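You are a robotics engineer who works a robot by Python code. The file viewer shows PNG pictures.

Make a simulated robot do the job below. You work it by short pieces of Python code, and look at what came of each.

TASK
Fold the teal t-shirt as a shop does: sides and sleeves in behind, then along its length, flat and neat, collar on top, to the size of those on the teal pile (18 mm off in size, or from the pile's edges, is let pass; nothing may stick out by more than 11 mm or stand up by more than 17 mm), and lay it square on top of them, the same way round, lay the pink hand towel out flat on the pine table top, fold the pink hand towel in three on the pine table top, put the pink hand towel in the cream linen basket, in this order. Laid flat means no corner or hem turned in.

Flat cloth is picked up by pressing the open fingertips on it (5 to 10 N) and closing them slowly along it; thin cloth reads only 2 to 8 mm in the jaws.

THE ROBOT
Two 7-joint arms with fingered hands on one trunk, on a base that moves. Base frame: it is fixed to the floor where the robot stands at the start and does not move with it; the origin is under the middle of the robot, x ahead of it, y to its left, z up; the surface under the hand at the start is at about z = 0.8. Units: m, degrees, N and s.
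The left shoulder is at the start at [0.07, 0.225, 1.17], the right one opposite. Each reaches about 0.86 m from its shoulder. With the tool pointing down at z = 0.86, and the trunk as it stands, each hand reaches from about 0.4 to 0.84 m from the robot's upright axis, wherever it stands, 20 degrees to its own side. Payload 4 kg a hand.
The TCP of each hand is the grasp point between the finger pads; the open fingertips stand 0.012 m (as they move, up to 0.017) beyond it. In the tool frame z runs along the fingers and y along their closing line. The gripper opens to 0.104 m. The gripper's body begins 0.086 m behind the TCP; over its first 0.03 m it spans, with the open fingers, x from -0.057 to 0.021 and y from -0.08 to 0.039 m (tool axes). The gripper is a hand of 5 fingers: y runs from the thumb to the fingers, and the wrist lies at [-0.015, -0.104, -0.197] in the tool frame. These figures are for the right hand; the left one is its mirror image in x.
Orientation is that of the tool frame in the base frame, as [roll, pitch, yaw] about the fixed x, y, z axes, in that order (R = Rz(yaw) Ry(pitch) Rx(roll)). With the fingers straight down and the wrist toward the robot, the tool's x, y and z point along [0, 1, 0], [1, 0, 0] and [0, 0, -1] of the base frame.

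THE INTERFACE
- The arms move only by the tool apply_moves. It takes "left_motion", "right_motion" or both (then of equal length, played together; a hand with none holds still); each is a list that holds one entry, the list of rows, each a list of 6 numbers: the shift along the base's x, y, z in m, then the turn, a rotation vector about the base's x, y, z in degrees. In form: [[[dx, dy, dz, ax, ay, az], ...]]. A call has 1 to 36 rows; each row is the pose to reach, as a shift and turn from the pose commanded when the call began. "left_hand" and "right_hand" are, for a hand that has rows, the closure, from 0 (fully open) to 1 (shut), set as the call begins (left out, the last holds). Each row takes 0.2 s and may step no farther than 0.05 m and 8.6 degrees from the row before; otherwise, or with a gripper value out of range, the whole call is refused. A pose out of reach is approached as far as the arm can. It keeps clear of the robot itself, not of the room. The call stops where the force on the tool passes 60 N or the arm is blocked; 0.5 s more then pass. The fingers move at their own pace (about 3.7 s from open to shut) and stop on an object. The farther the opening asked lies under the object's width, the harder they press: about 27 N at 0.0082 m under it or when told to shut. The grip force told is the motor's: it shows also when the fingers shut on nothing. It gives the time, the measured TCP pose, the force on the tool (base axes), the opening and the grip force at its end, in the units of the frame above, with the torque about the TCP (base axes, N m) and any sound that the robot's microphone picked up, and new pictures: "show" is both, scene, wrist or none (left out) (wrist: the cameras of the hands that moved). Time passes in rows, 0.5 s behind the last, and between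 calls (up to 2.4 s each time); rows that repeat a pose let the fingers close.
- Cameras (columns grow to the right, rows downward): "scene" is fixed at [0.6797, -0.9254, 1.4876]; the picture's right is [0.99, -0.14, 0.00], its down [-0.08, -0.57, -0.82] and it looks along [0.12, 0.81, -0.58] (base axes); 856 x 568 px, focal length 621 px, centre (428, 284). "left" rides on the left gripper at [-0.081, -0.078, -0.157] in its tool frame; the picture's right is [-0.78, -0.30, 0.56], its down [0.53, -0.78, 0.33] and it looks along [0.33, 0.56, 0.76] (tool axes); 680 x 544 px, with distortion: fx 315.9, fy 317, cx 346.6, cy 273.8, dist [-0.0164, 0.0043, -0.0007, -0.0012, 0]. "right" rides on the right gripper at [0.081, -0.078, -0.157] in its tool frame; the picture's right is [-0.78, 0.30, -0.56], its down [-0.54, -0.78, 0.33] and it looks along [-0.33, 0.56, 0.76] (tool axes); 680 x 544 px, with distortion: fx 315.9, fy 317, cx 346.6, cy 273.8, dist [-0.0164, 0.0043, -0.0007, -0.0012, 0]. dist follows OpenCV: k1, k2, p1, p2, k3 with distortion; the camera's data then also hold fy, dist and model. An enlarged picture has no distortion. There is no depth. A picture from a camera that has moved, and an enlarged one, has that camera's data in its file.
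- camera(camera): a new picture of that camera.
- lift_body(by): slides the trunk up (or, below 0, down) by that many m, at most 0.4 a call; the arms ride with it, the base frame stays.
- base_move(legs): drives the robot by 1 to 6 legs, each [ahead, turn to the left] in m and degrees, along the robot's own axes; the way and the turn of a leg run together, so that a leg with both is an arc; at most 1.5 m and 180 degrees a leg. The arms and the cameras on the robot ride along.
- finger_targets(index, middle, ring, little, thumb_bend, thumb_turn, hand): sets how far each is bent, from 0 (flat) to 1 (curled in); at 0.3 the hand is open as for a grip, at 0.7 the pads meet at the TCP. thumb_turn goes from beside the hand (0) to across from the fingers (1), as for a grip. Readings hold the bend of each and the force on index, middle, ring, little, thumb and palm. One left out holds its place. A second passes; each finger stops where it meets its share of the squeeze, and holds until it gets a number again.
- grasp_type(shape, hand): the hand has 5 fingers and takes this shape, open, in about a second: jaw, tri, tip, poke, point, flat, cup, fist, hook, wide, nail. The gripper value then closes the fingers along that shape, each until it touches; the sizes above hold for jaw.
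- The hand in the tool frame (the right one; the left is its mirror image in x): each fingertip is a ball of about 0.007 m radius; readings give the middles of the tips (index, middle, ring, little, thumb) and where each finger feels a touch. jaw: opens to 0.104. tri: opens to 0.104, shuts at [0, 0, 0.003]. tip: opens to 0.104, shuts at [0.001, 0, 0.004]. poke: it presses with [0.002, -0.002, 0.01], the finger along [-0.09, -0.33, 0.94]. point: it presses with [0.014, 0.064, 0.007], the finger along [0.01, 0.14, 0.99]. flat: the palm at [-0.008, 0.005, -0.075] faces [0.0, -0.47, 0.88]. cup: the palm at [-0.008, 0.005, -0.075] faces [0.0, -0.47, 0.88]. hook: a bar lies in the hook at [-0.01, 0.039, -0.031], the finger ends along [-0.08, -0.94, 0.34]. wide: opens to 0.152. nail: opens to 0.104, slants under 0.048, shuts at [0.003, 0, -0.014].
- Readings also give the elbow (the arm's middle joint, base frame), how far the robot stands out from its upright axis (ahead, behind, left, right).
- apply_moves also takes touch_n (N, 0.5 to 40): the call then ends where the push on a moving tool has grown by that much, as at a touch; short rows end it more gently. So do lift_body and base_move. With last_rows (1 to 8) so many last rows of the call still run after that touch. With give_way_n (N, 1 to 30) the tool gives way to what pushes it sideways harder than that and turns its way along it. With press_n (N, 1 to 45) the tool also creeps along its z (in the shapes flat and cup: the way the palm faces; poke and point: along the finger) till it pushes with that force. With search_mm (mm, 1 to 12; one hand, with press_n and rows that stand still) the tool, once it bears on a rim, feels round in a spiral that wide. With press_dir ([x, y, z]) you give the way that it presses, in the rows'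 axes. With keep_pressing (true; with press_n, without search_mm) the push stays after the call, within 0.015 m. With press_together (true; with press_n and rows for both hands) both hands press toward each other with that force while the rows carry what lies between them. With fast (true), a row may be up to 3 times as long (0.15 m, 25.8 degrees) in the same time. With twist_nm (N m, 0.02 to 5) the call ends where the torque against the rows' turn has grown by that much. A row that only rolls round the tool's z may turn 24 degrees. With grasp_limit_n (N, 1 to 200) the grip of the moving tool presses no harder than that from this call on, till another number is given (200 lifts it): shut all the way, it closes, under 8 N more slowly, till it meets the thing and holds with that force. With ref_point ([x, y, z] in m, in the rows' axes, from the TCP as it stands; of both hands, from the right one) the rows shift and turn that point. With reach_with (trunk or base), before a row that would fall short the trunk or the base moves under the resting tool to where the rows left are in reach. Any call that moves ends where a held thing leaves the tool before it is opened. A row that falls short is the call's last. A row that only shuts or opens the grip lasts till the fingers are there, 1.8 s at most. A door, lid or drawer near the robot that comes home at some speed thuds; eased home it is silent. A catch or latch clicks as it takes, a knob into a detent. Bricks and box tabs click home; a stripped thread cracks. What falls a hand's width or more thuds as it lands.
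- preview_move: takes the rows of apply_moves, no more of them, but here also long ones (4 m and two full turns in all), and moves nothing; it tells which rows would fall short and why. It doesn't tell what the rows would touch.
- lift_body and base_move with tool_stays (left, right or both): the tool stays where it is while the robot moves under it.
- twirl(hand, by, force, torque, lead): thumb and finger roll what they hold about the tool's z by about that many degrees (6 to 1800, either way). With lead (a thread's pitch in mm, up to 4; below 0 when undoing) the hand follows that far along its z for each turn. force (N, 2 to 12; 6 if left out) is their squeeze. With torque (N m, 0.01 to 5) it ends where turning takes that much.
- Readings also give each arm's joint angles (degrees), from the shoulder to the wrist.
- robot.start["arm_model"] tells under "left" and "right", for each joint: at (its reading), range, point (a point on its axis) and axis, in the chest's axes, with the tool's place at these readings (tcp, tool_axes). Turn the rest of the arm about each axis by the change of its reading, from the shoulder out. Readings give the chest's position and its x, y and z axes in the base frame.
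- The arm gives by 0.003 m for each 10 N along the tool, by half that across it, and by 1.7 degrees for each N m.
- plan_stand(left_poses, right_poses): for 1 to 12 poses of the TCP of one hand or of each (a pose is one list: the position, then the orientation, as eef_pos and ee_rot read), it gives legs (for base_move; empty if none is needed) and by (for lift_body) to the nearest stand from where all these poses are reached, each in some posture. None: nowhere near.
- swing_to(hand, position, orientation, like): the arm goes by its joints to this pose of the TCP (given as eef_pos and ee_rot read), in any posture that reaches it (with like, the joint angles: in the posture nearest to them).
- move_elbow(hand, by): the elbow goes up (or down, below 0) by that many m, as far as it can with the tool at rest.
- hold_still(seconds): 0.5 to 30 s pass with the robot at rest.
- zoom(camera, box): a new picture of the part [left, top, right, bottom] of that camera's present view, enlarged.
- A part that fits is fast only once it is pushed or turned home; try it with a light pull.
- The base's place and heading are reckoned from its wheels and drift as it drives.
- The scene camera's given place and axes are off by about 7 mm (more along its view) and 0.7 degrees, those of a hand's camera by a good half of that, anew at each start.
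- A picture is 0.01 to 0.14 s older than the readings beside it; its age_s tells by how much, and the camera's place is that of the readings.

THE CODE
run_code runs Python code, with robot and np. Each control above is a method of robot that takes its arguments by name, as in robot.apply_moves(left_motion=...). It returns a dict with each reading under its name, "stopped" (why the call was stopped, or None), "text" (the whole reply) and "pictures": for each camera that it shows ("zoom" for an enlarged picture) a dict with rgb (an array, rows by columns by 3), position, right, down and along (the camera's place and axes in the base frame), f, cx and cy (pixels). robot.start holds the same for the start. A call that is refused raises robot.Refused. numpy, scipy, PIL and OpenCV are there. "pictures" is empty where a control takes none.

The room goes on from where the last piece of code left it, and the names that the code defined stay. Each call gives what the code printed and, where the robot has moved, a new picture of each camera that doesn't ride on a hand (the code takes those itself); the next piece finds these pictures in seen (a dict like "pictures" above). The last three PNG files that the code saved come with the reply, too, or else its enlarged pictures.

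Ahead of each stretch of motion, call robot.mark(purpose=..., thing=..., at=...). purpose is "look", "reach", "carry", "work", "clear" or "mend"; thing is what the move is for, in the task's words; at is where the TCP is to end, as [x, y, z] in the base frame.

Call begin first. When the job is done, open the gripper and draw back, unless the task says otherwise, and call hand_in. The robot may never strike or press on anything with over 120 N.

Request:
begin()

```text
The code runs in /workdir/runs/start0.
time_s: 0.0
left_eef_pos: [0.5017, 0.1875, 1.0601]
left_ee_rot: [180.0, 0.0, 90.0]
left_force: [0.0, 0.0, 0.0]
left_moment: [0.0, 0.0, 0.0]
left_width: 0.1036
left_grasp_force: 0.0
left_shape: jaw
left_bend: [0.3, 0.3, 0.3, 0.3, 0.3, 0.97]
left_finger forces: [0.0, 0.0, 0.0, 0.0, 0.0, 0.1]
left_fingertips: [[-0.006, 0.0586, 0.0021], [0.0111, 0.059, 0.0042], [0.0283, 0.0591, -0.0003], [0.0425, 0.0569, -0.0195], [-0.0005, -0.0595, 0.0023]]
left_joint angles: [80.1, 50.8, -60.5, 123.3, 61.7, -97.1, 63.1]
left_elbow: [0.29, 0.47, 1.141]
right_eef_pos: [0.4558, -0.1955, 1.0427]
right_ee_rot: [-180.0, 0.0, 89.9]
right_force: [0.0, 0.0, 0.0]
right_moment: [0.0, 0.0, 0.0]
right_width: 0.1036
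right_grasp_force: 0.0
right_shape: jaw
right_bend: [0.3, 0.3, 0.3, 0.3, 0.3, 0.97]
right_finger forces: [0.1, 0.1, 0.0, 0.0, 0.0, 0.0]
right_fingertips: [[0.0061, 0.0588, 0.0032], [-0.011, 0.0592, 0.0052], [-0.0279, 0.0587, -0.0004], [-0.0431, 0.0573, -0.0185], [0.0006, -0.0595, 0.0017]]
right_joint angles: [69.4, 53.1, -50.4, 133.4, 59.8, -102.7, 65.2]
right_elbow: [0.271, -0.48, 1.108]
trunk travel left (down, up): [-0.665, 0.275]
robot x, y, heading: [0.0004, 0.0001, 0.1]
stands out: [0.58, 0.27, 0.54, 0.56]
chest position: [0.0002, -0.0, 1.1696]
chest axes: [[1.0, 0.0, -0.0002], [0.0, 1.0, 0.0], [0.0002, 0.0, 1.0]]
at 0 s; pictures: scene
```

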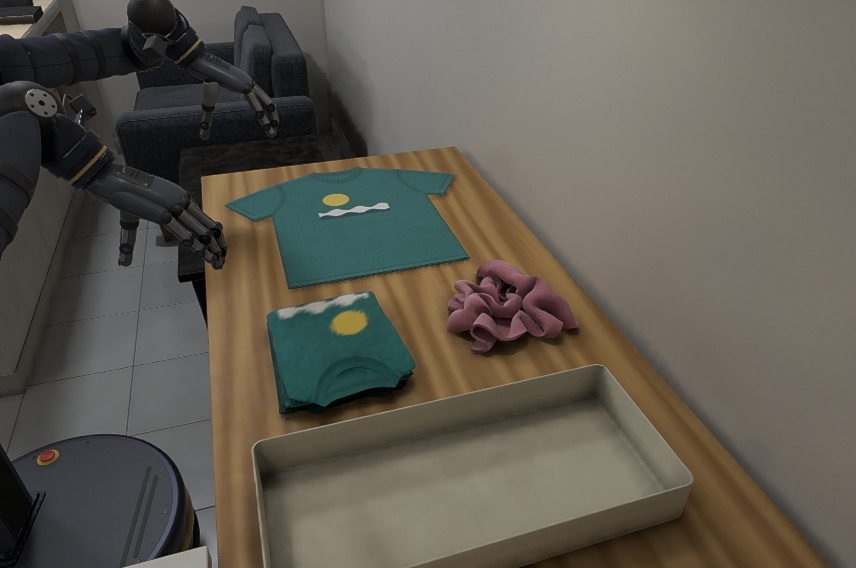

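```python
import numpy as np, cv2, json
from PIL import Image
print(robot.start.keys())
print({k:(v if k not in('pictures','text') else '...') for k,v in robot.start.items()})
s=robot.start['pictures']['scene']
print({k:v for k,v in s.items() if k!='rgb'})
L=robot.camera(camera='left'); R=robot.camera(camera='right')
print(L['text'])
Image.fromarray(L['pictures']['left']['rgb']).save('l.png')
Image.fromarray(R['pictures']['right']['rgb']).save('r.png')
print({k:v for k,v in L['pictures']['left'].items() if k!='rgb'})
z=robot.zoom(camera='scene',box=[200,130,500,330])
print({k:v for k,v in z['pictures']['zoom'].items() if k!='rgb'}, z['pictures']['zoom']['rgb'].shape)
Image.fromarray(z['pictures']['zoom']['rgb']).save('z.png')
```

```text
dict_keys(['stopped', 'text', 'time_s', 'left_eef_pos', 'left_ee_rot', 'left_force', 'left_moment', 'left_width', 'left_grasp_force', 'left_shape', 'left_bend', 'left_finger forces', 'left_fingertips', 'left_joint angles', 'left_elbow', 'right_eef_pos', 'right_ee_rot', 'right_force', 'right_moment', 'right_width', 'right_grasp_force', 'right_shape', 'right_bend', 'right_finger forces', 'right_fingertips', 'right_joint angles', 'right_elbow', 'trunk travel left (down, up)', 'robot x, y, heading', 'stands out', 'chest position', 'chest axes', 'pictures', 'arm_model'])
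{'stopped': None, 'text': '...', 'time_s': 0.0, 'left_eef_pos': [0.5017, 0.1875, 1.0601], 'left_ee_rot': [180.0, 0.0, 90.0], 'left_force': [0.0, 0.0, 0.0], 'left_moment': [0.0, 0.0, 0.0], 'left_width': 0.1036, 'left_grasp_force': 0.0, 'left_shape': 'jaw', 'left_bend': [0.3, 0.3, 0.3, 0.3, 0.3, 0.97], 'left_finger forces': [0.0, 0.0, 0.0, 0.0, 0.0, 0.1], 'left_fingertips': [[-0.006, 0.0586, 0.0021], [0.0111, 0.059, 0.0042], [0.0283, 0.0591, -0.0003], [0.0425, 0.0569, -0.0195], [-0.0005, -0.0595, 0.0023]], 'left_joint angles': [80.1, 50.8, -60.5, 123.3, 61.7, -97.1, 63.1], 'left_elbow': [0.29, 0.47, 1.141], 'right_eef_pos': [0.4558, -0.1955, 1.0427], 'right_ee_rot': [-180.0, 0.0, 89.9], 'right_force': [0.0, 0.0, 0.0], 'right_moment': [0.0, 0.0, 0.0], 'right_width': 0.1036, 'right_grasp_force': 0.0, 'right_shape': 'jaw', 'right_bend': [0.3, 0.3, 0.3, 0.3, 0.3, 0.97], 'right_finger forces': [0.1, 0.1, 0.0, 0.0, 0.0, 0.0], 'right_fingertips': [[0.0061, 0.0588, 0.0032], [-0.011, 0.0592, 0.0052], [-0.0279, 0.0587, -0.0004], [-0.0431, 0.0573, -0.0185], [0.0006, -0.0595, 0.0017]], 'right_joint angles': [69.4, 53.1, -50.4, 133.4, 59.8, -102.7, 65.2], 'right_elbow': [0.271, -0.48, 1.108], 'trunk travel left (down, up)': [-0.665, 0.275], 'robot x, y, heading': [0.0004, 0.0001, 0.1], 'stands out': [0.58, 0.27, 0.54, 0.56], 'chest position': [0.0002, -0.0, 1.1696], 'chest axes': [[1.0, 0.0, -0.0002], [0.0, 1.0, 0.0], [0.0002, 0.0, 1.0]], 'pictures': '...', 'arm_model': {'left': {'at': [80.1, 50.82, -60.49, 123.29, 61.67, -97.11, 63.1], 'range': [[-66.0, 170.0], [-23.0, 147.0], [-147.0, 147.0], [2.0, 144.0], [-164.0, 164.0], [-115.0, 115.0], [-172.0, 172.0]], 'point': [[0.0698, 0.155, 0.0001], [0.0698, 0.225, 0.0001], [0.1314, 0.3017, -0.0107], [0.2902, 0.4698, -0.0283], [0.3371, 0.3889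, 0.0104], [0.3971, 0.2023, 0.0881], [0.4301, 0.2024, 0.0442]], 'axis': [[0.0, -1.0, 0.0], [0.1717, 0.0, 0.9851], [-0.6224, -0.7751, 0.1085], [0.2267, -0.3113, -0.9229], [-0.2846, 0.885, -0.3684], [-0.7123, -0.4524, -0.5366], [-0.6014, -0.0007, 0.7989]], 'slides': [False, False, False, False, False, False, False], 'tcp': [0.5014, 0.1875, -0.1092], 'tool_axes': [[-0.0004, 1.0, 0.0006], [1.0, 0.0004, -0.0005], [-0.0005, 0.0006, -1.0]]}, 'right': {'at': [69.4, 53.12, -50.43, 133.45, 59.75, -102.66, 65.24], 'range': [[-66.0, 170.0], [-23.0, 147.0], [-147.0, 147.0], [2.0, 144.0], [-164.0, 164.0], [-115.0, 115.0], [-172.0, 172.0]], 'point': [[0.0698, -0.155, 0.0001], [0.0698, -0.225, 0.0001], [0.1254, -0.3042, -0.0208], [0.2712, -0.4797, -0.062], [0.3098, -0.3971, -0.0181], [0.351, -0.2103, 0.0705], [0.3841, -0.2104, 0.0266]], 'axis': [[0.0, -1.0, 0.0], [-0.3518, 0.0, -0.9361], [0.5618, -0.7999, -0.2111], [-0.2058, -0.3823, 0.9008], [0.1954, 0.886, 0.4206], [0.7247, -0.4194, 0.5467], [0.6019, -0.001, -0.7986]], 'slides': [False, False, False, False, False, False, False], 'tcp': [0.4555, -0.1955, -0.1267], 'tool_axes': [[0.0011, 1.0, -0.0004], [1.0, -0.0011, 0.0001], [0.0001, -0.0004, -1.0]]}}}
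{'position': array([ 0.6797, -0.9254,  1.4876]), 'right': array([ 0.9895, -0.1448,  0.    ]), 'down': array([-0.0836, -0.5709, -0.8167]), 'along': array([ 0.1183,  0.8081, -0.577 ]), 'f': 621.3, 'cx': 428.0, 'cy': 284.0, 'age_s': 0.038}
taken
{'position': array([0.4243, 0.1059, 1.2176]), 'right': array([-0.2964, -0.7767, -0.5557]), 'down': array([-0.7774,  0.5342, -0.3321]), 'along': array([ 0.5548,  0.3337, -0.7622]), 'f': 315.9, 'cx': 346.6, 'cy': 273.8, 'fy': 317.0, 'dist': array([-0.0164,  0.0043, -0.0007, -0.0012,  0.    ]), 'model': 'radial', 'age_s': 0.04}
{'position': array([ 0.6797, -0.9254,  1.4876]), 'right': array([ 0.9895, -0.1448,  0.    ]), 'down': array([-0.0836, -0.5709, -0.8167]), 'along': array([ 0.1183,  0.8081, -0.577 ]), 'f': 1764.5, 'cx': 649.5, 'cy': 437.4, 'age_s': 0.038} (568, 856, 3)
at 0 s; pictures: l.png, r.png, z.png
```

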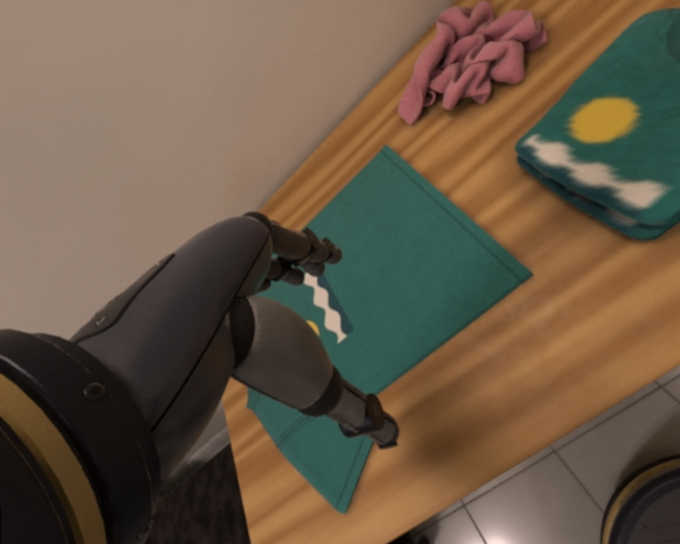

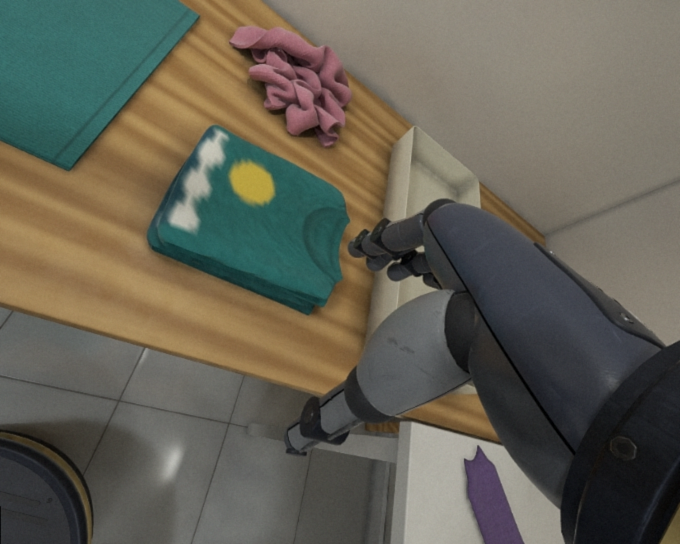

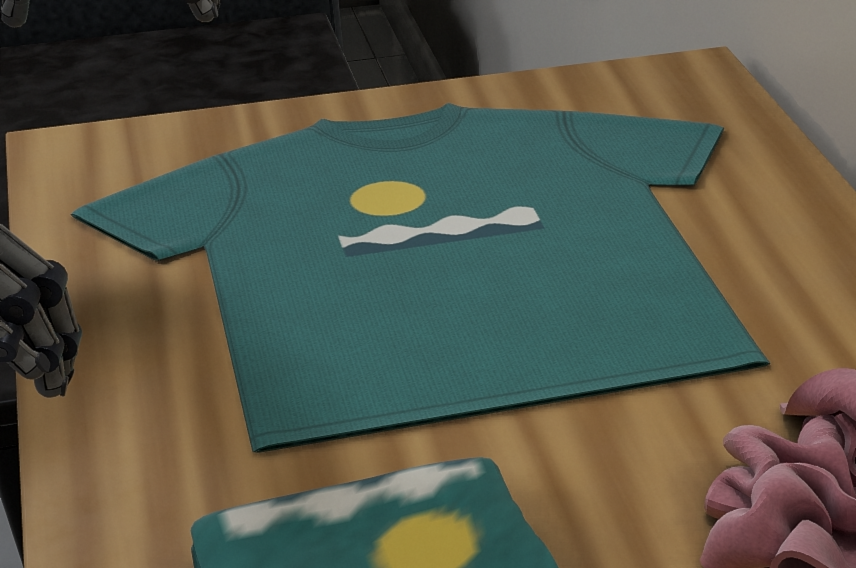

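```python
def proj(c,P):
    P=np.asarray(P,float); d=P-np.asarray(c['position'])
    x=d@np.asarray(c['right']); y=d@np.asarray(c['down']); z=d@np.asarray(c['along'])
    x=x/z;y=y/z
    if 'dist' in c and c['dist'] is not None:
        k1,k2,p1,p2,k3=c['dist']; r2=x*x+y*y; g=1+k1*r2+k2*r2*r2+k3*r2**3
        x,y=x*g+2*p1*x*y+p2*(r2+2*x*x), y*g+p1*(r2+2*y*y)+2*p2*x*y
    u=c['f']*x+c['cx']; v=c.get('fy',c['f'])*y+c['cy']
    u=np.where(z>0.01,u,-1e4)
    return np.stack([u,v],-1)
def ray(c,uv):
    u,v=uv
    x=(u-c['cx'])/c['f']; y=(v-c['cy'])/c.get('fy',c['f'])
    if 'dist' in c and c['dist'] is not None:
        K=np.array([[c['f'],0,c['cx']],[0,c.get('fy',c['f']),c['cy']],[0,0,1]])
        x,y=cv2.undistortPoints(np.array([[[u,v]]],float),K,np.array(c['dist']))[0,0]
    d=x*np.asarray(c['right'])+y*np.asarray(c['down'])+np.asarray(c['along'])
    return d/np.linalg.norm(d)
def bp(c,uv,z):
    d=ray(c,uv); p=np.asarray(c['position']); return p+d*(z-p[2])/d[2]
def tri(obs):
    A=np.zeros((3,3));b=np.zeros(3)
    for c,uv in obs:
        d=ray(c,uv); M=np.eye(3)-np.outer(d,d); A+=M; b+=M@np.asarray(c['position'])
    P=np.linalg.solve(A,b)
    return P,[np.round(proj(c,P)-uv,1) for c,uv in obs]
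def ortho(c,z,xr=(0.3,1.15),yr=(-0.7,0.8),res=0.0015,grid=0.1):
    # image: up = +x, left = +y
    xs=np.arange(xr[1],xr[0],-res); ys=np.arange(yr[1],yr[0],-res)
    X,Y=np.meshgrid(xs,ys,indexing='ij')
    uv=proj(c,np.stack([X,Y,np.full_like(X,z)],-1)).astype(np.float32)
    im=cv2.remap(c['rgb'],uv[...,0],uv[...,1],cv2.INTER_CUBIC)
    im=np.ascontiguousarray(im)
    if grid:
        o=im.copy()
        for x in np.arange(np.ceil(xr[0]/grid)*grid,xr[1],grid):
            r=int(round((xr[1]-x)/res)); cv2.line(o,(0,r),(im.shape[1],r),(255,255,255),1)
        for y in np.arange(np.ceil(yr[0]/grid)*grid,yr[1],grid):
            q=int(round((yr[1]-y)/res)); cv2.line(o,(q,0),(q,im.shape[0]),(255,255,255),1)
        im=cv2.addWeighted(o,0.3,im,0.7,0)
        for x in np.arange(np.ceil(xr[0]/grid)*grid,xr[1],grid):
            r=int(round((xr[1]-x)/res)); cv2.putText(im,'%.2f'%x,(2,r-2),0,0.4,(255,255,0),1)
        for y in np.arange(np.ceil(yr[0]/grid)*grid,yr[1],grid):
            q=int(round((yr[1]-y)/res)); cv2.putText(im,'%.2f'%y,(q+2,12),0,0.4,(255,255,0),1)
    return im
def save(im,n): Image.fromarray(im).save(n)
S0=s; L0=L['pictures']['left']; R0=R['pictures']['right']
print(tri([(S0,(289,288)),(L0,(532,274)),(R0,(68,168))]))
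print(tri([(S0,(469.5,258)),(L0,(387,146)),(R0,(200,16))]))
print(tri([(S0,(225,205.5)),(L0,(249,409))]))
print(tri([(S0,(256,222)),(L0,(344,514))]))
save(ortho(S0,0.8),'o1.png'); save(ortho(L0,0.8),'o2.png'); save(ortho(R0,0.8),'o3.png')
```

```text
(array([0.56321234, 0.06066959, 0.80909503]), [array([ 2.5, -3.5]), array([0.2, 2.7]), array([3.9, 6.6])])
(array([0.91861558, 0.11921913, 0.8058601 ]), [array([ 0.3, -3.2]), array([-2.2, -0.5]), array([1.3, 8.1])])
(array([0.47316757, 0.29647283, 0.94561048]), [array([ 17.3, -37.2]), array([85.5, 27.9])])
(array([0.42669686, 0.49147548, 0.70613493]), [array([-8.7,  2.7]), array([ -7.2, -14.2])])
at 0 s; pictures: o1.png, o2.png, o3.png
```

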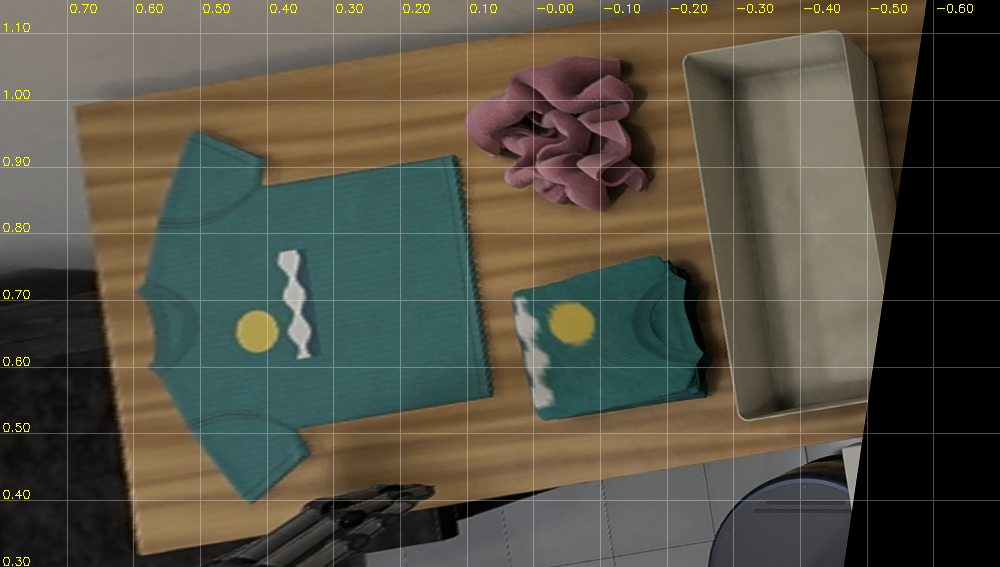

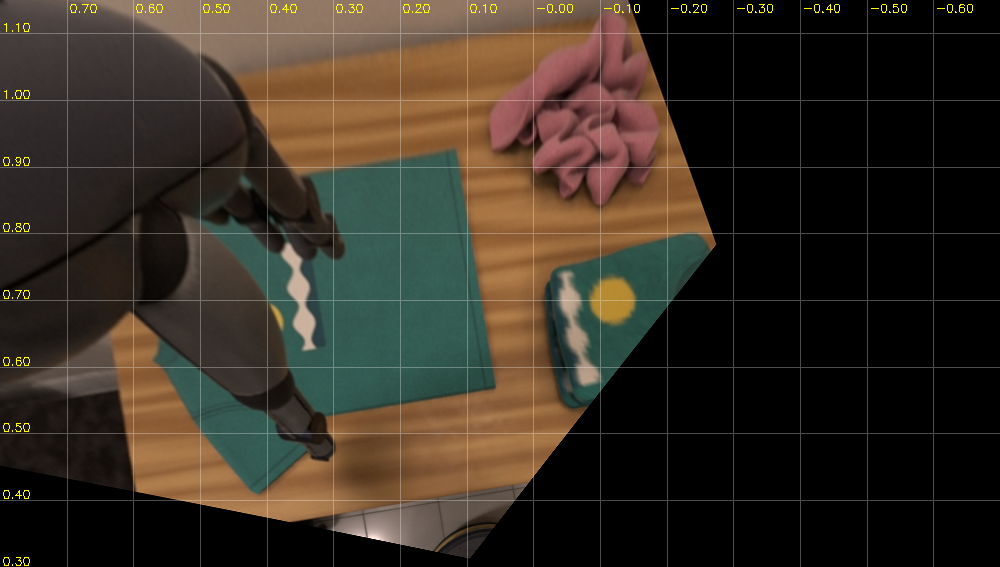

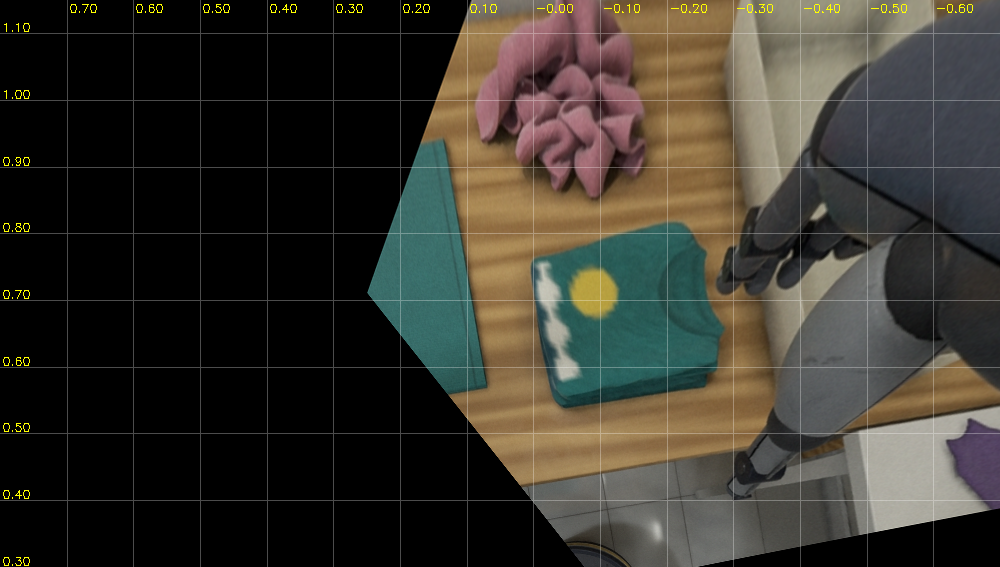

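```python
z1=robot.zoom(camera='scene',box=[240,275,450,425])['pictures']['zoom']; save(z1['rgb'],'z1.png')
z2=robot.zoom(camera='right',box=[130,110,370,330])['pictures']['zoom']; save(z2['rgb'],'z2.png')
z3=robot.zoom(camera='left',box=[490,0,680,250])['pictures']['zoom']; save(z3['rgb'],'z3.png')
```

```text
at 0 s; pictures: z1.png, z2.png, z3.png
```

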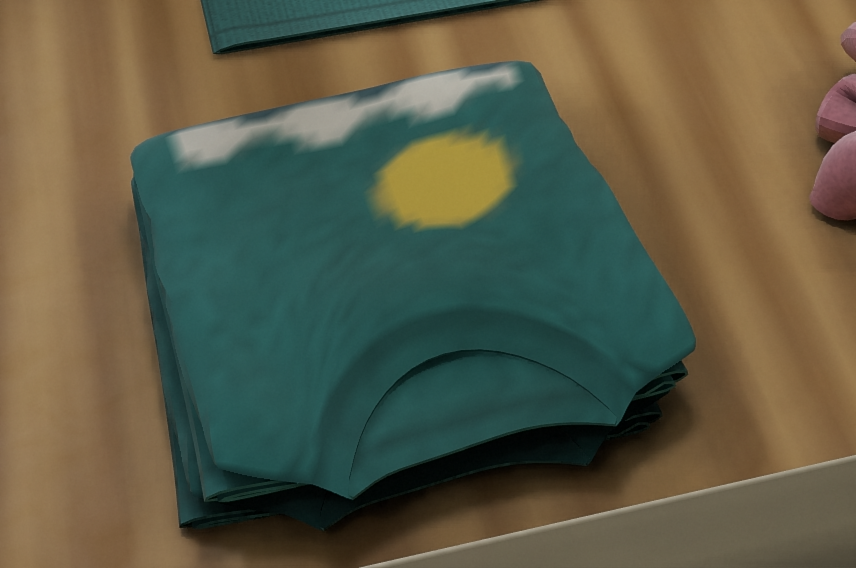

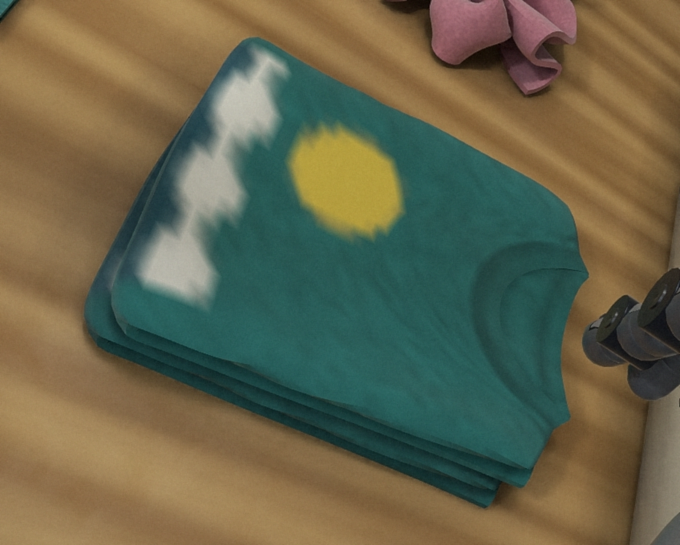

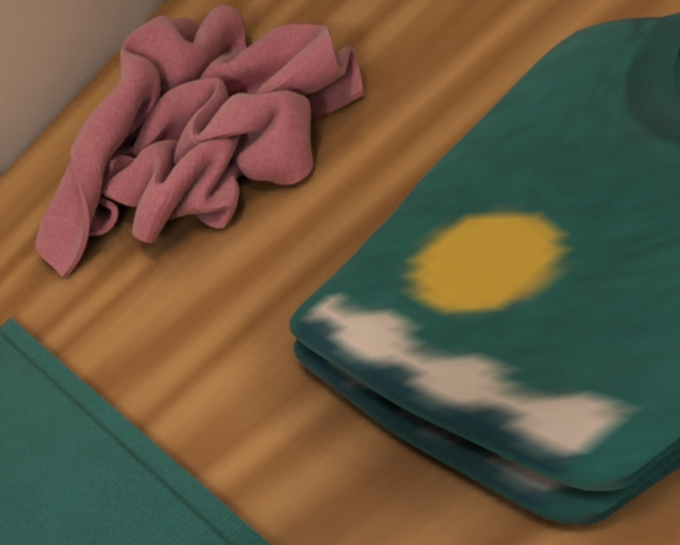

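```python
import os
print(os.cpu_count())
def zm(cam,box):
    return robot.zoom(camera=cam,box=[int(b) for b in box])['pictures']['zoom']
def tiles(cam,pts,half=14,sz=280,cols=4):
    ims=[];cs=[]
    for p in pts:
        W,H=(856,568) if cam=='scene' else (680,544)
        hw=W/12.; hh=H/12.
        l=int(np.clip(p[0]-hw,0,W-2*hw-1)); t=int(np.clip(p[1]-hh,0,H-2*hh-1))
        z=zm(cam,[l,t,l+2*hw,t+2*hh]); cs.append(z)
    return cs
zA=zm('scene',[210,150,350,243]); zB=zm('scene',[335,150,475,243]); zC=zm('scene',[275,215,485,300])
save(zA['rgb'],'a.png');save(zB['rgb'],'b.png');save(zC['rgb'],'c.png')
for z in (zA,zB,zC): print(z['rgb'].shape,z['f'],z['cx'],z['cy'])
```

```text
2
(568, 856, 3) 3794.6 1331.9 818.4
(568, 856, 3) 3794.6 568.5 818.4
(568, 856, 3) 2532.6 623.7 392.0
at 0 s; pictures: a.png, b.png, c.png
```

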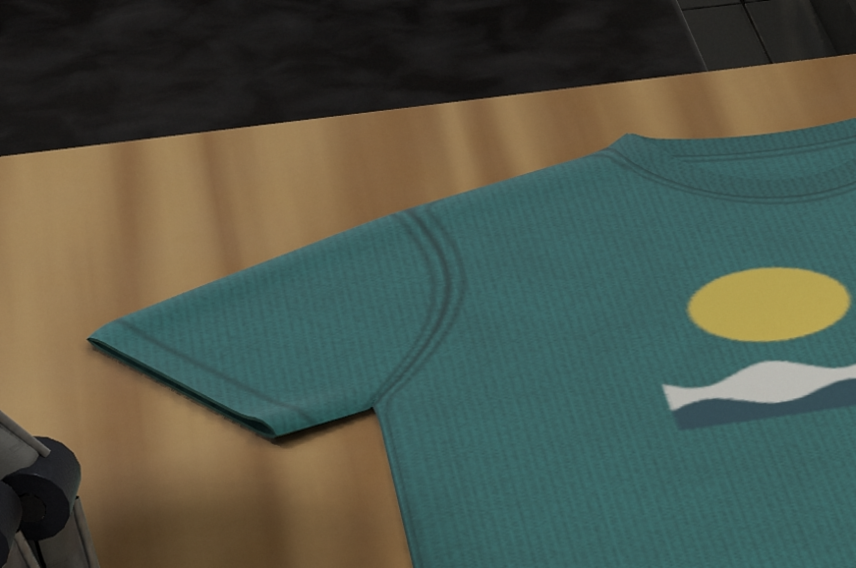

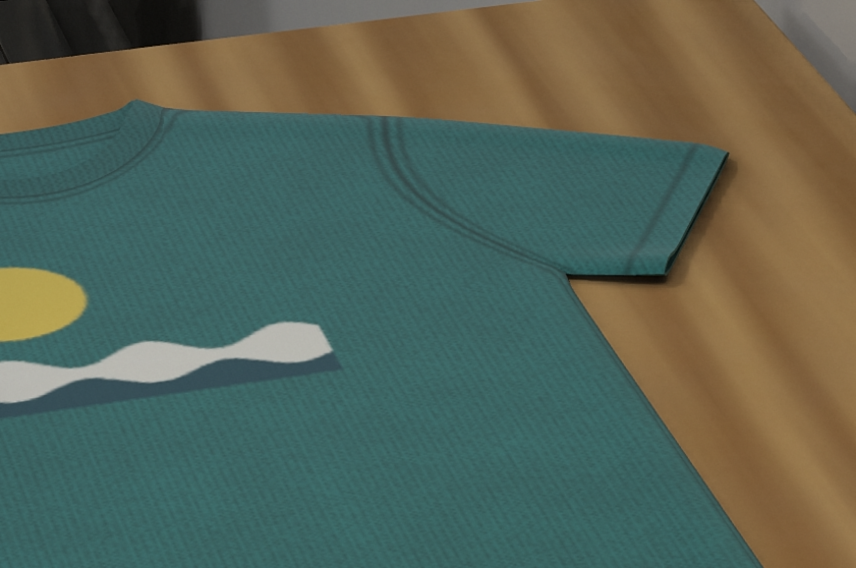

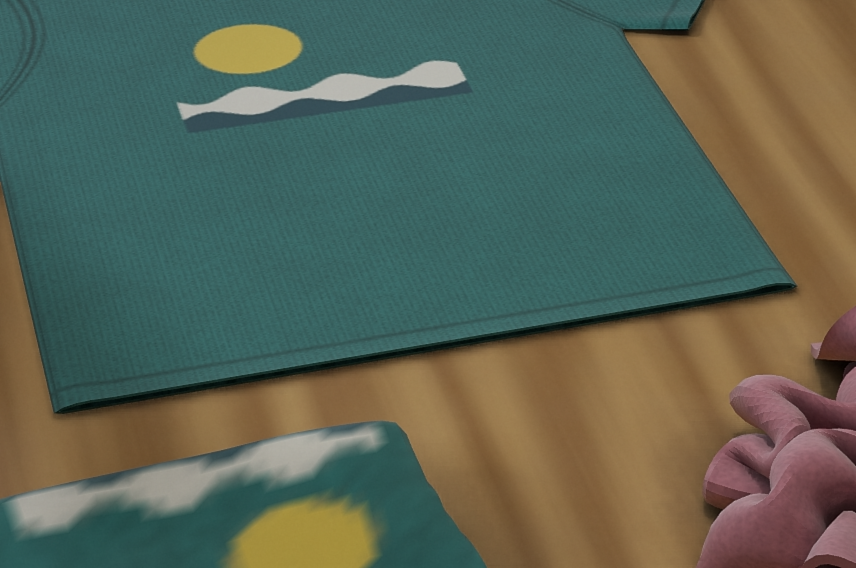

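```python
zD=zm('left',[280,120,560,344]); zE=zm('left',[200,330,467,544]); zF=zm('right',[0,0,260,208])
save(zD['rgb'],'a.png');save(zE['rgb'],'b.png');save(zF['rgb'],'c.png')
for z in (zD,zE,zF): print(z['rgb'].shape,z['f'],z['cx'],z['cy'],z.get('fy'),z['along'],z['right'])
```

```text
(545, 680, 3) 760.1 160.4 373.6 None [ 0.5548  0.3337 -0.7622] [-0.2964 -0.7767 -0.5557]
(545, 680, 3) 793.5 372.1 -140.8 None [ 0.5548  0.3337 -0.7622] [-0.2964 -0.7767 -0.5557]
(545, 680, 3) 815.4 903.5 712.9 None [ 0.5551 -0.3361 -0.7608] [ 0.2954 -0.7754  0.5581]
at 0 s; pictures: a.png, b.png, c.png
```

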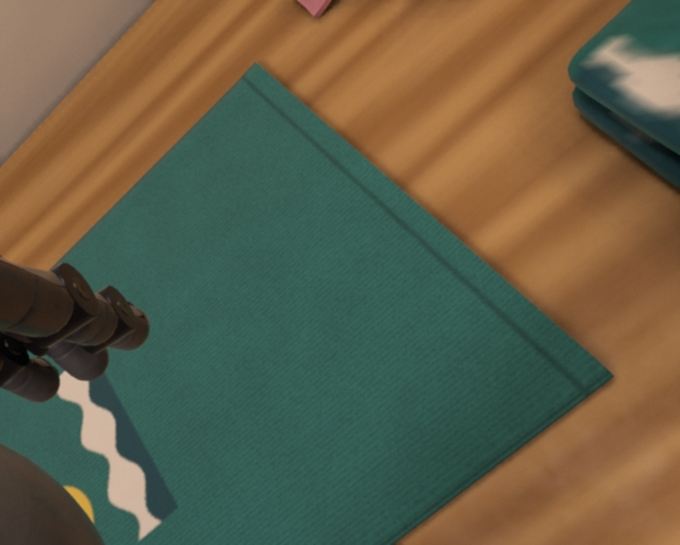

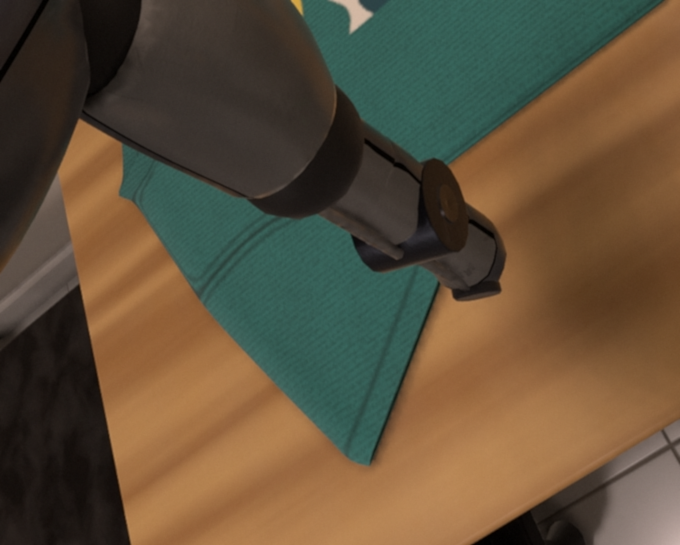

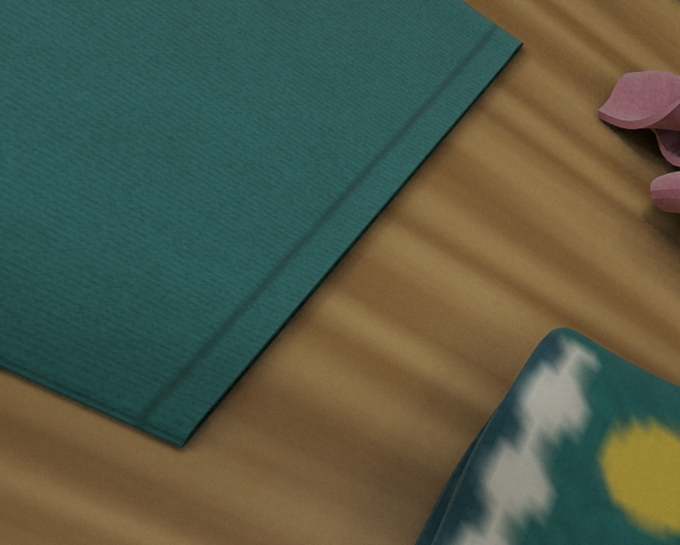

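```python
from scipy.optimize import least_squares
from scipy.spatial.transform import Rotation as Rot
def corr(c,p):
    # p: 3 shifts, 3 turns in the camera's own axes
    M=np.stack([c['right'],c['down'],c['along']],1).astype(float)
    U_,_,V_=np.linalg.svd(M); M=U_@V_
    M2=M@Rot.from_rotvec(p[3:]).as_matrix()
    d=dict(c); d['position']=np.asarray(c['position'])+M@p[:3]; d['right'],d['down'],d['along']=M2.T
    return d
feat={
 'hemN':[('s',zC,(56,411)),('l',zD,(613,376)),('r',zF,(183,446))],
 'hemF':[('s',zC,(795,286)),('l',zD,(256,63)),('r',zF,(522,44))],
 'slvN':[('s',zA,(88,340)),('l',zE,(370,464))],
 'colN':[('s',zA,(630,134)),('l',zE,(120,195))],
 'pr1':[('s',zA,(678,430)),('l',zD,(177,508))],
 'pr2':[('s',zA,(662,384)),('l',zE,(350,33))],
 'sun':[('s',z1,(444,180)),('r',z2,(346,182)),('l',z3,(487,262))],
 'pcN':[('s',z1,(353,498)),('r',z2,(569,421))],
 'pcF':[('s',z1,(618,425)),('r',z2,(589,274))],
 'pbN':[('s',z1,(181,527)),('r',z2,(489,506))],
 'bask':[('s',S0,(603,365)),('r',R0,(415,126))],
}
flat={'hemN':0.003,'hemF':0.003,'slvN':0.003,'colN':0.004,'pr1':0.005,'pr2':0.005}
names=list(feat)
P0=np.array([tri([(c,uv) for _,c,uv in feat[n]])[0] for n in names])
def res(x):
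    cp={'s':x[0:6],'l':x[6:12],'r':x[12:18]}; zt=x[18]; P=x[19:].reshape(-1,3); r=[]
    for k,sc in (('s',1),('l',0.55),('r',0.55)):
        r+=list(cp[k][:3]/(np.array([.004,.004,.007])*sc))+list(cp[k][3:]/np.radians(0.45*sc))
    for n,p in zip(names,P):
        for k,c,uv in feat[n]:
            dist=np.linalg.norm(p-c['position'])
            r+=list((proj(corr(c,cp[k]),p)-uv)/c['f']*dist/(0.0008 if n not in('sun','bask') else 0.002))
        if n in flat: r.append((p[2]-zt-flat[n])/0.001)
    r.append((zt-0.8)/0.01)
    return np.array(r)
sol=least_squares(res,np.r_[np.zeros(18),0.8,P0.ravel()])
x=sol.x; CP={'scene':x[0:6],'left':x[6:12],'right':x[12:18]}
print(sol.cost,x[18]); 
for k in CP: print(k,np.round(CP[k][:3]*1000,1),np.round(np.degrees(CP[k][3:]),2))
for n,p in zip(names,x[19:].reshape(-1,3)): print(n,np.round(p,4))
print(np.round(sol.fun,1))
```

```text
12.16689716024854 0.8012435045580288
scene [ 2.4 -0.   7.9] [ 0.27  0.23 -0.41]
left [-1.7  0.6 -4.1] [ 0.02 -0.29  0.02]
right [0.6 1.5 4.8] [-0.45  0.13  0.03]
hemN [0.5665 0.0595 0.8042]
hemF [0.9258 0.1195 0.8045]
slvN [0.4075 0.4143 0.8046]
colN [0.6081 0.5742 0.8045]
pr1 [0.628  0.3135 0.8062]
pr2 [0.6223 0.3482 0.8065]
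sun [ 0.6748 -0.0992  0.8371]
pcN [ 0.6324 -0.2785  0.829 ]
pcF [ 0.7368 -0.2537  0.8308]
pbN [ 0.5661 -0.2611  0.8059]
bask [ 1.0359 -0.292   0.8707]
[ 0.6 -0.   1.1  0.6  0.5 -0.9 -0.8  0.3 -1.1  0.1 -1.2  0.1  0.3  0.7
  1.2 -1.8  0.5  0.1  0.   0.3  0.2  0.1 -0.  -0.4  0.  -0.2  0.2 -0.7
 -0.2  0.   0.3  0.2  0.4  0.3  0.   0.3  0.3 -0.9 -0.1 -0.4 -0.8 -0.7
  0.4 -0.5  0.5  0.3 -0.   0.3  0.   0.2  0.3  0.2 -0.2 -0.1  0.3  0.2
 -0.2  0.  -1.   0.8  0.1 -1.4  0.7 -0.8 -0.2  1.1  0.5 -0.4 -0.1  0.7
 -0.2  0.5  0.1 -0.4  0.1]
at 0 s; pictures: none, as the robot has not moved
```

```python
TH=np.radians(9.48); ZT=0.801
eu=np.array([np.cos(TH),np.sin(TH),0]); ev=np.array([-np.sin(TH),np.cos(TH),0]); ez=np.array([0,0,1.])
RT=np.stack([eu,ev,ez],1)
def W(u,v,z): return RT@np.array([u,v,z])
def T(p): return np.asarray(p)@RT
def cam(name): return corr(robot.camera(camera=name)['pictures'][name],CP[name])
def zc(name,box): return corr(zm(name,box),CP[name])
def top(c,z,ur=(0.38,1.12),vr=(-0.45,0.58),res=0.001,grid=0.05,a=0.22):
    us=np.arange(ur[1],ur[0],-res); vs=np.arange(vr[1],vr[0],-res)
    U,V=np.meshgrid(us,vs,indexing='ij')
    P=np.stack([U,V,np.full_like(U,z)],-1)@RT.T
    uv=proj(c,P).astype(np.float32)
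    im=np.ascontiguousarray(cv2.remap(c['rgb'],uv[...,0],uv[...,1],cv2.INTER_CUBIC))
    if grid:
        o=im.copy()
        gu=np.arange(np.ceil(ur[0]/grid)*grid,ur[1],grid); gv=np.arange(np.ceil(vr[0]/grid)*grid,vr[1],grid)
        for x in gu: r=int(round((ur[1]-x)/res)); cv2.line(o,(0,r),(im.shape[1],r),(255,255,255),1)
        for y in gv: q=int(round((vr[1]-y)/res)); cv2.line(o,(q,0),(q,im.shape[0]),(255,255,255),1)
        im=cv2.addWeighted(o,a,im,1-a,0)
        for x in gu: cv2.putText(im,'%.2f'%x,(2,int(round((ur[1]-x)/res))-2),0,0.4,(255,255,0),1)
        for y in gv: cv2.putText(im,'%.2f'%y,(int(round((vr[1]-y)/res))+2,12),0,0.4,(255,255,0),1)
    return im
def cs(c,k='scene'): return corr(c,CP[k])
def bt(c,uv,z): return np.round(T(bp(c,uv,z)),4)
pts={'slvN':(zA,(88,340)),'cuffN':(zA,(275,436)),'pitN':(zA,(375,407)),'shN':(zA,(415,207)),'colN':(zA,(630,134)),'neckN':(zA,(600,153)),
'colF':(zB,(137,99)),'shF':(zB,(385,117)),'slvF':(zB,(728,153)),'cuffF':(zB,(665,274)),'pitF':(zB,(567,274)),'hemN':(zC,(56,411)),'hemF':(zC,(795,286))}
for k,(c,uv) in pts.items(): print(k,bt(cs(c),uv,0.8045))
for uv in [(202,177),(218,560),(456,147),(800,535)]: print('table',bt(cs(S0),uv,ZT))
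for uv in [(603,365),(254,443),(692,478)]: print('basket',bt(cs(S0),uv,0.871))
save(top(cs(S0),0.8045),'a.png')
pr=dict(ur=(0.50,0.80),vr=(-0.42,-0.08),res=0.0005,grid=0.02)
save(np.hstack([top(cs(z1),0.834,**pr),top(cs(z2,'right'),0.834,**pr)]),'b.png')
save(np.hstack([top(cs(z3,'left'),0.834,**pr),top(cs(z2,'right'),0.808,**pr)]),'c.png')
```

```text
slvN [0.4698 0.3422 0.8045]
cuffN [0.5308 0.2463 0.8045]
pitN [0.5677 0.2577 0.8045]
shN [0.6011 0.4218 0.8045]
colN [0.695  0.4658 0.8045]
neckN [0.6802 0.4509 0.8045]
colF [0.8109 0.4677 0.8045]
shF [0.9074 0.4196 0.8045]
slvF [1.0346 0.3442 0.8045]
cuffF [0.9735 0.2471 0.8045]
pitF [0.9367 0.2582 0.8045]
hemN [ 0.5686 -0.0346  0.8045]
hemF [ 0.9331 -0.0344  0.8045]
table [0.4235 0.5241 0.801 ]
table [ 0.419  -0.5558  0.801 ]
table [1.1042 0.5221 0.801 ]
table [ 1.0961 -0.7349  0.801 ]
basket [ 0.9745 -0.4578  0.871 ]
basket [ 0.4791 -0.4547  0.871 ]
basket [ 0.9719 -0.6647  0.871 ]
at 0 s; pictures: a.png, b.png, c.png
```

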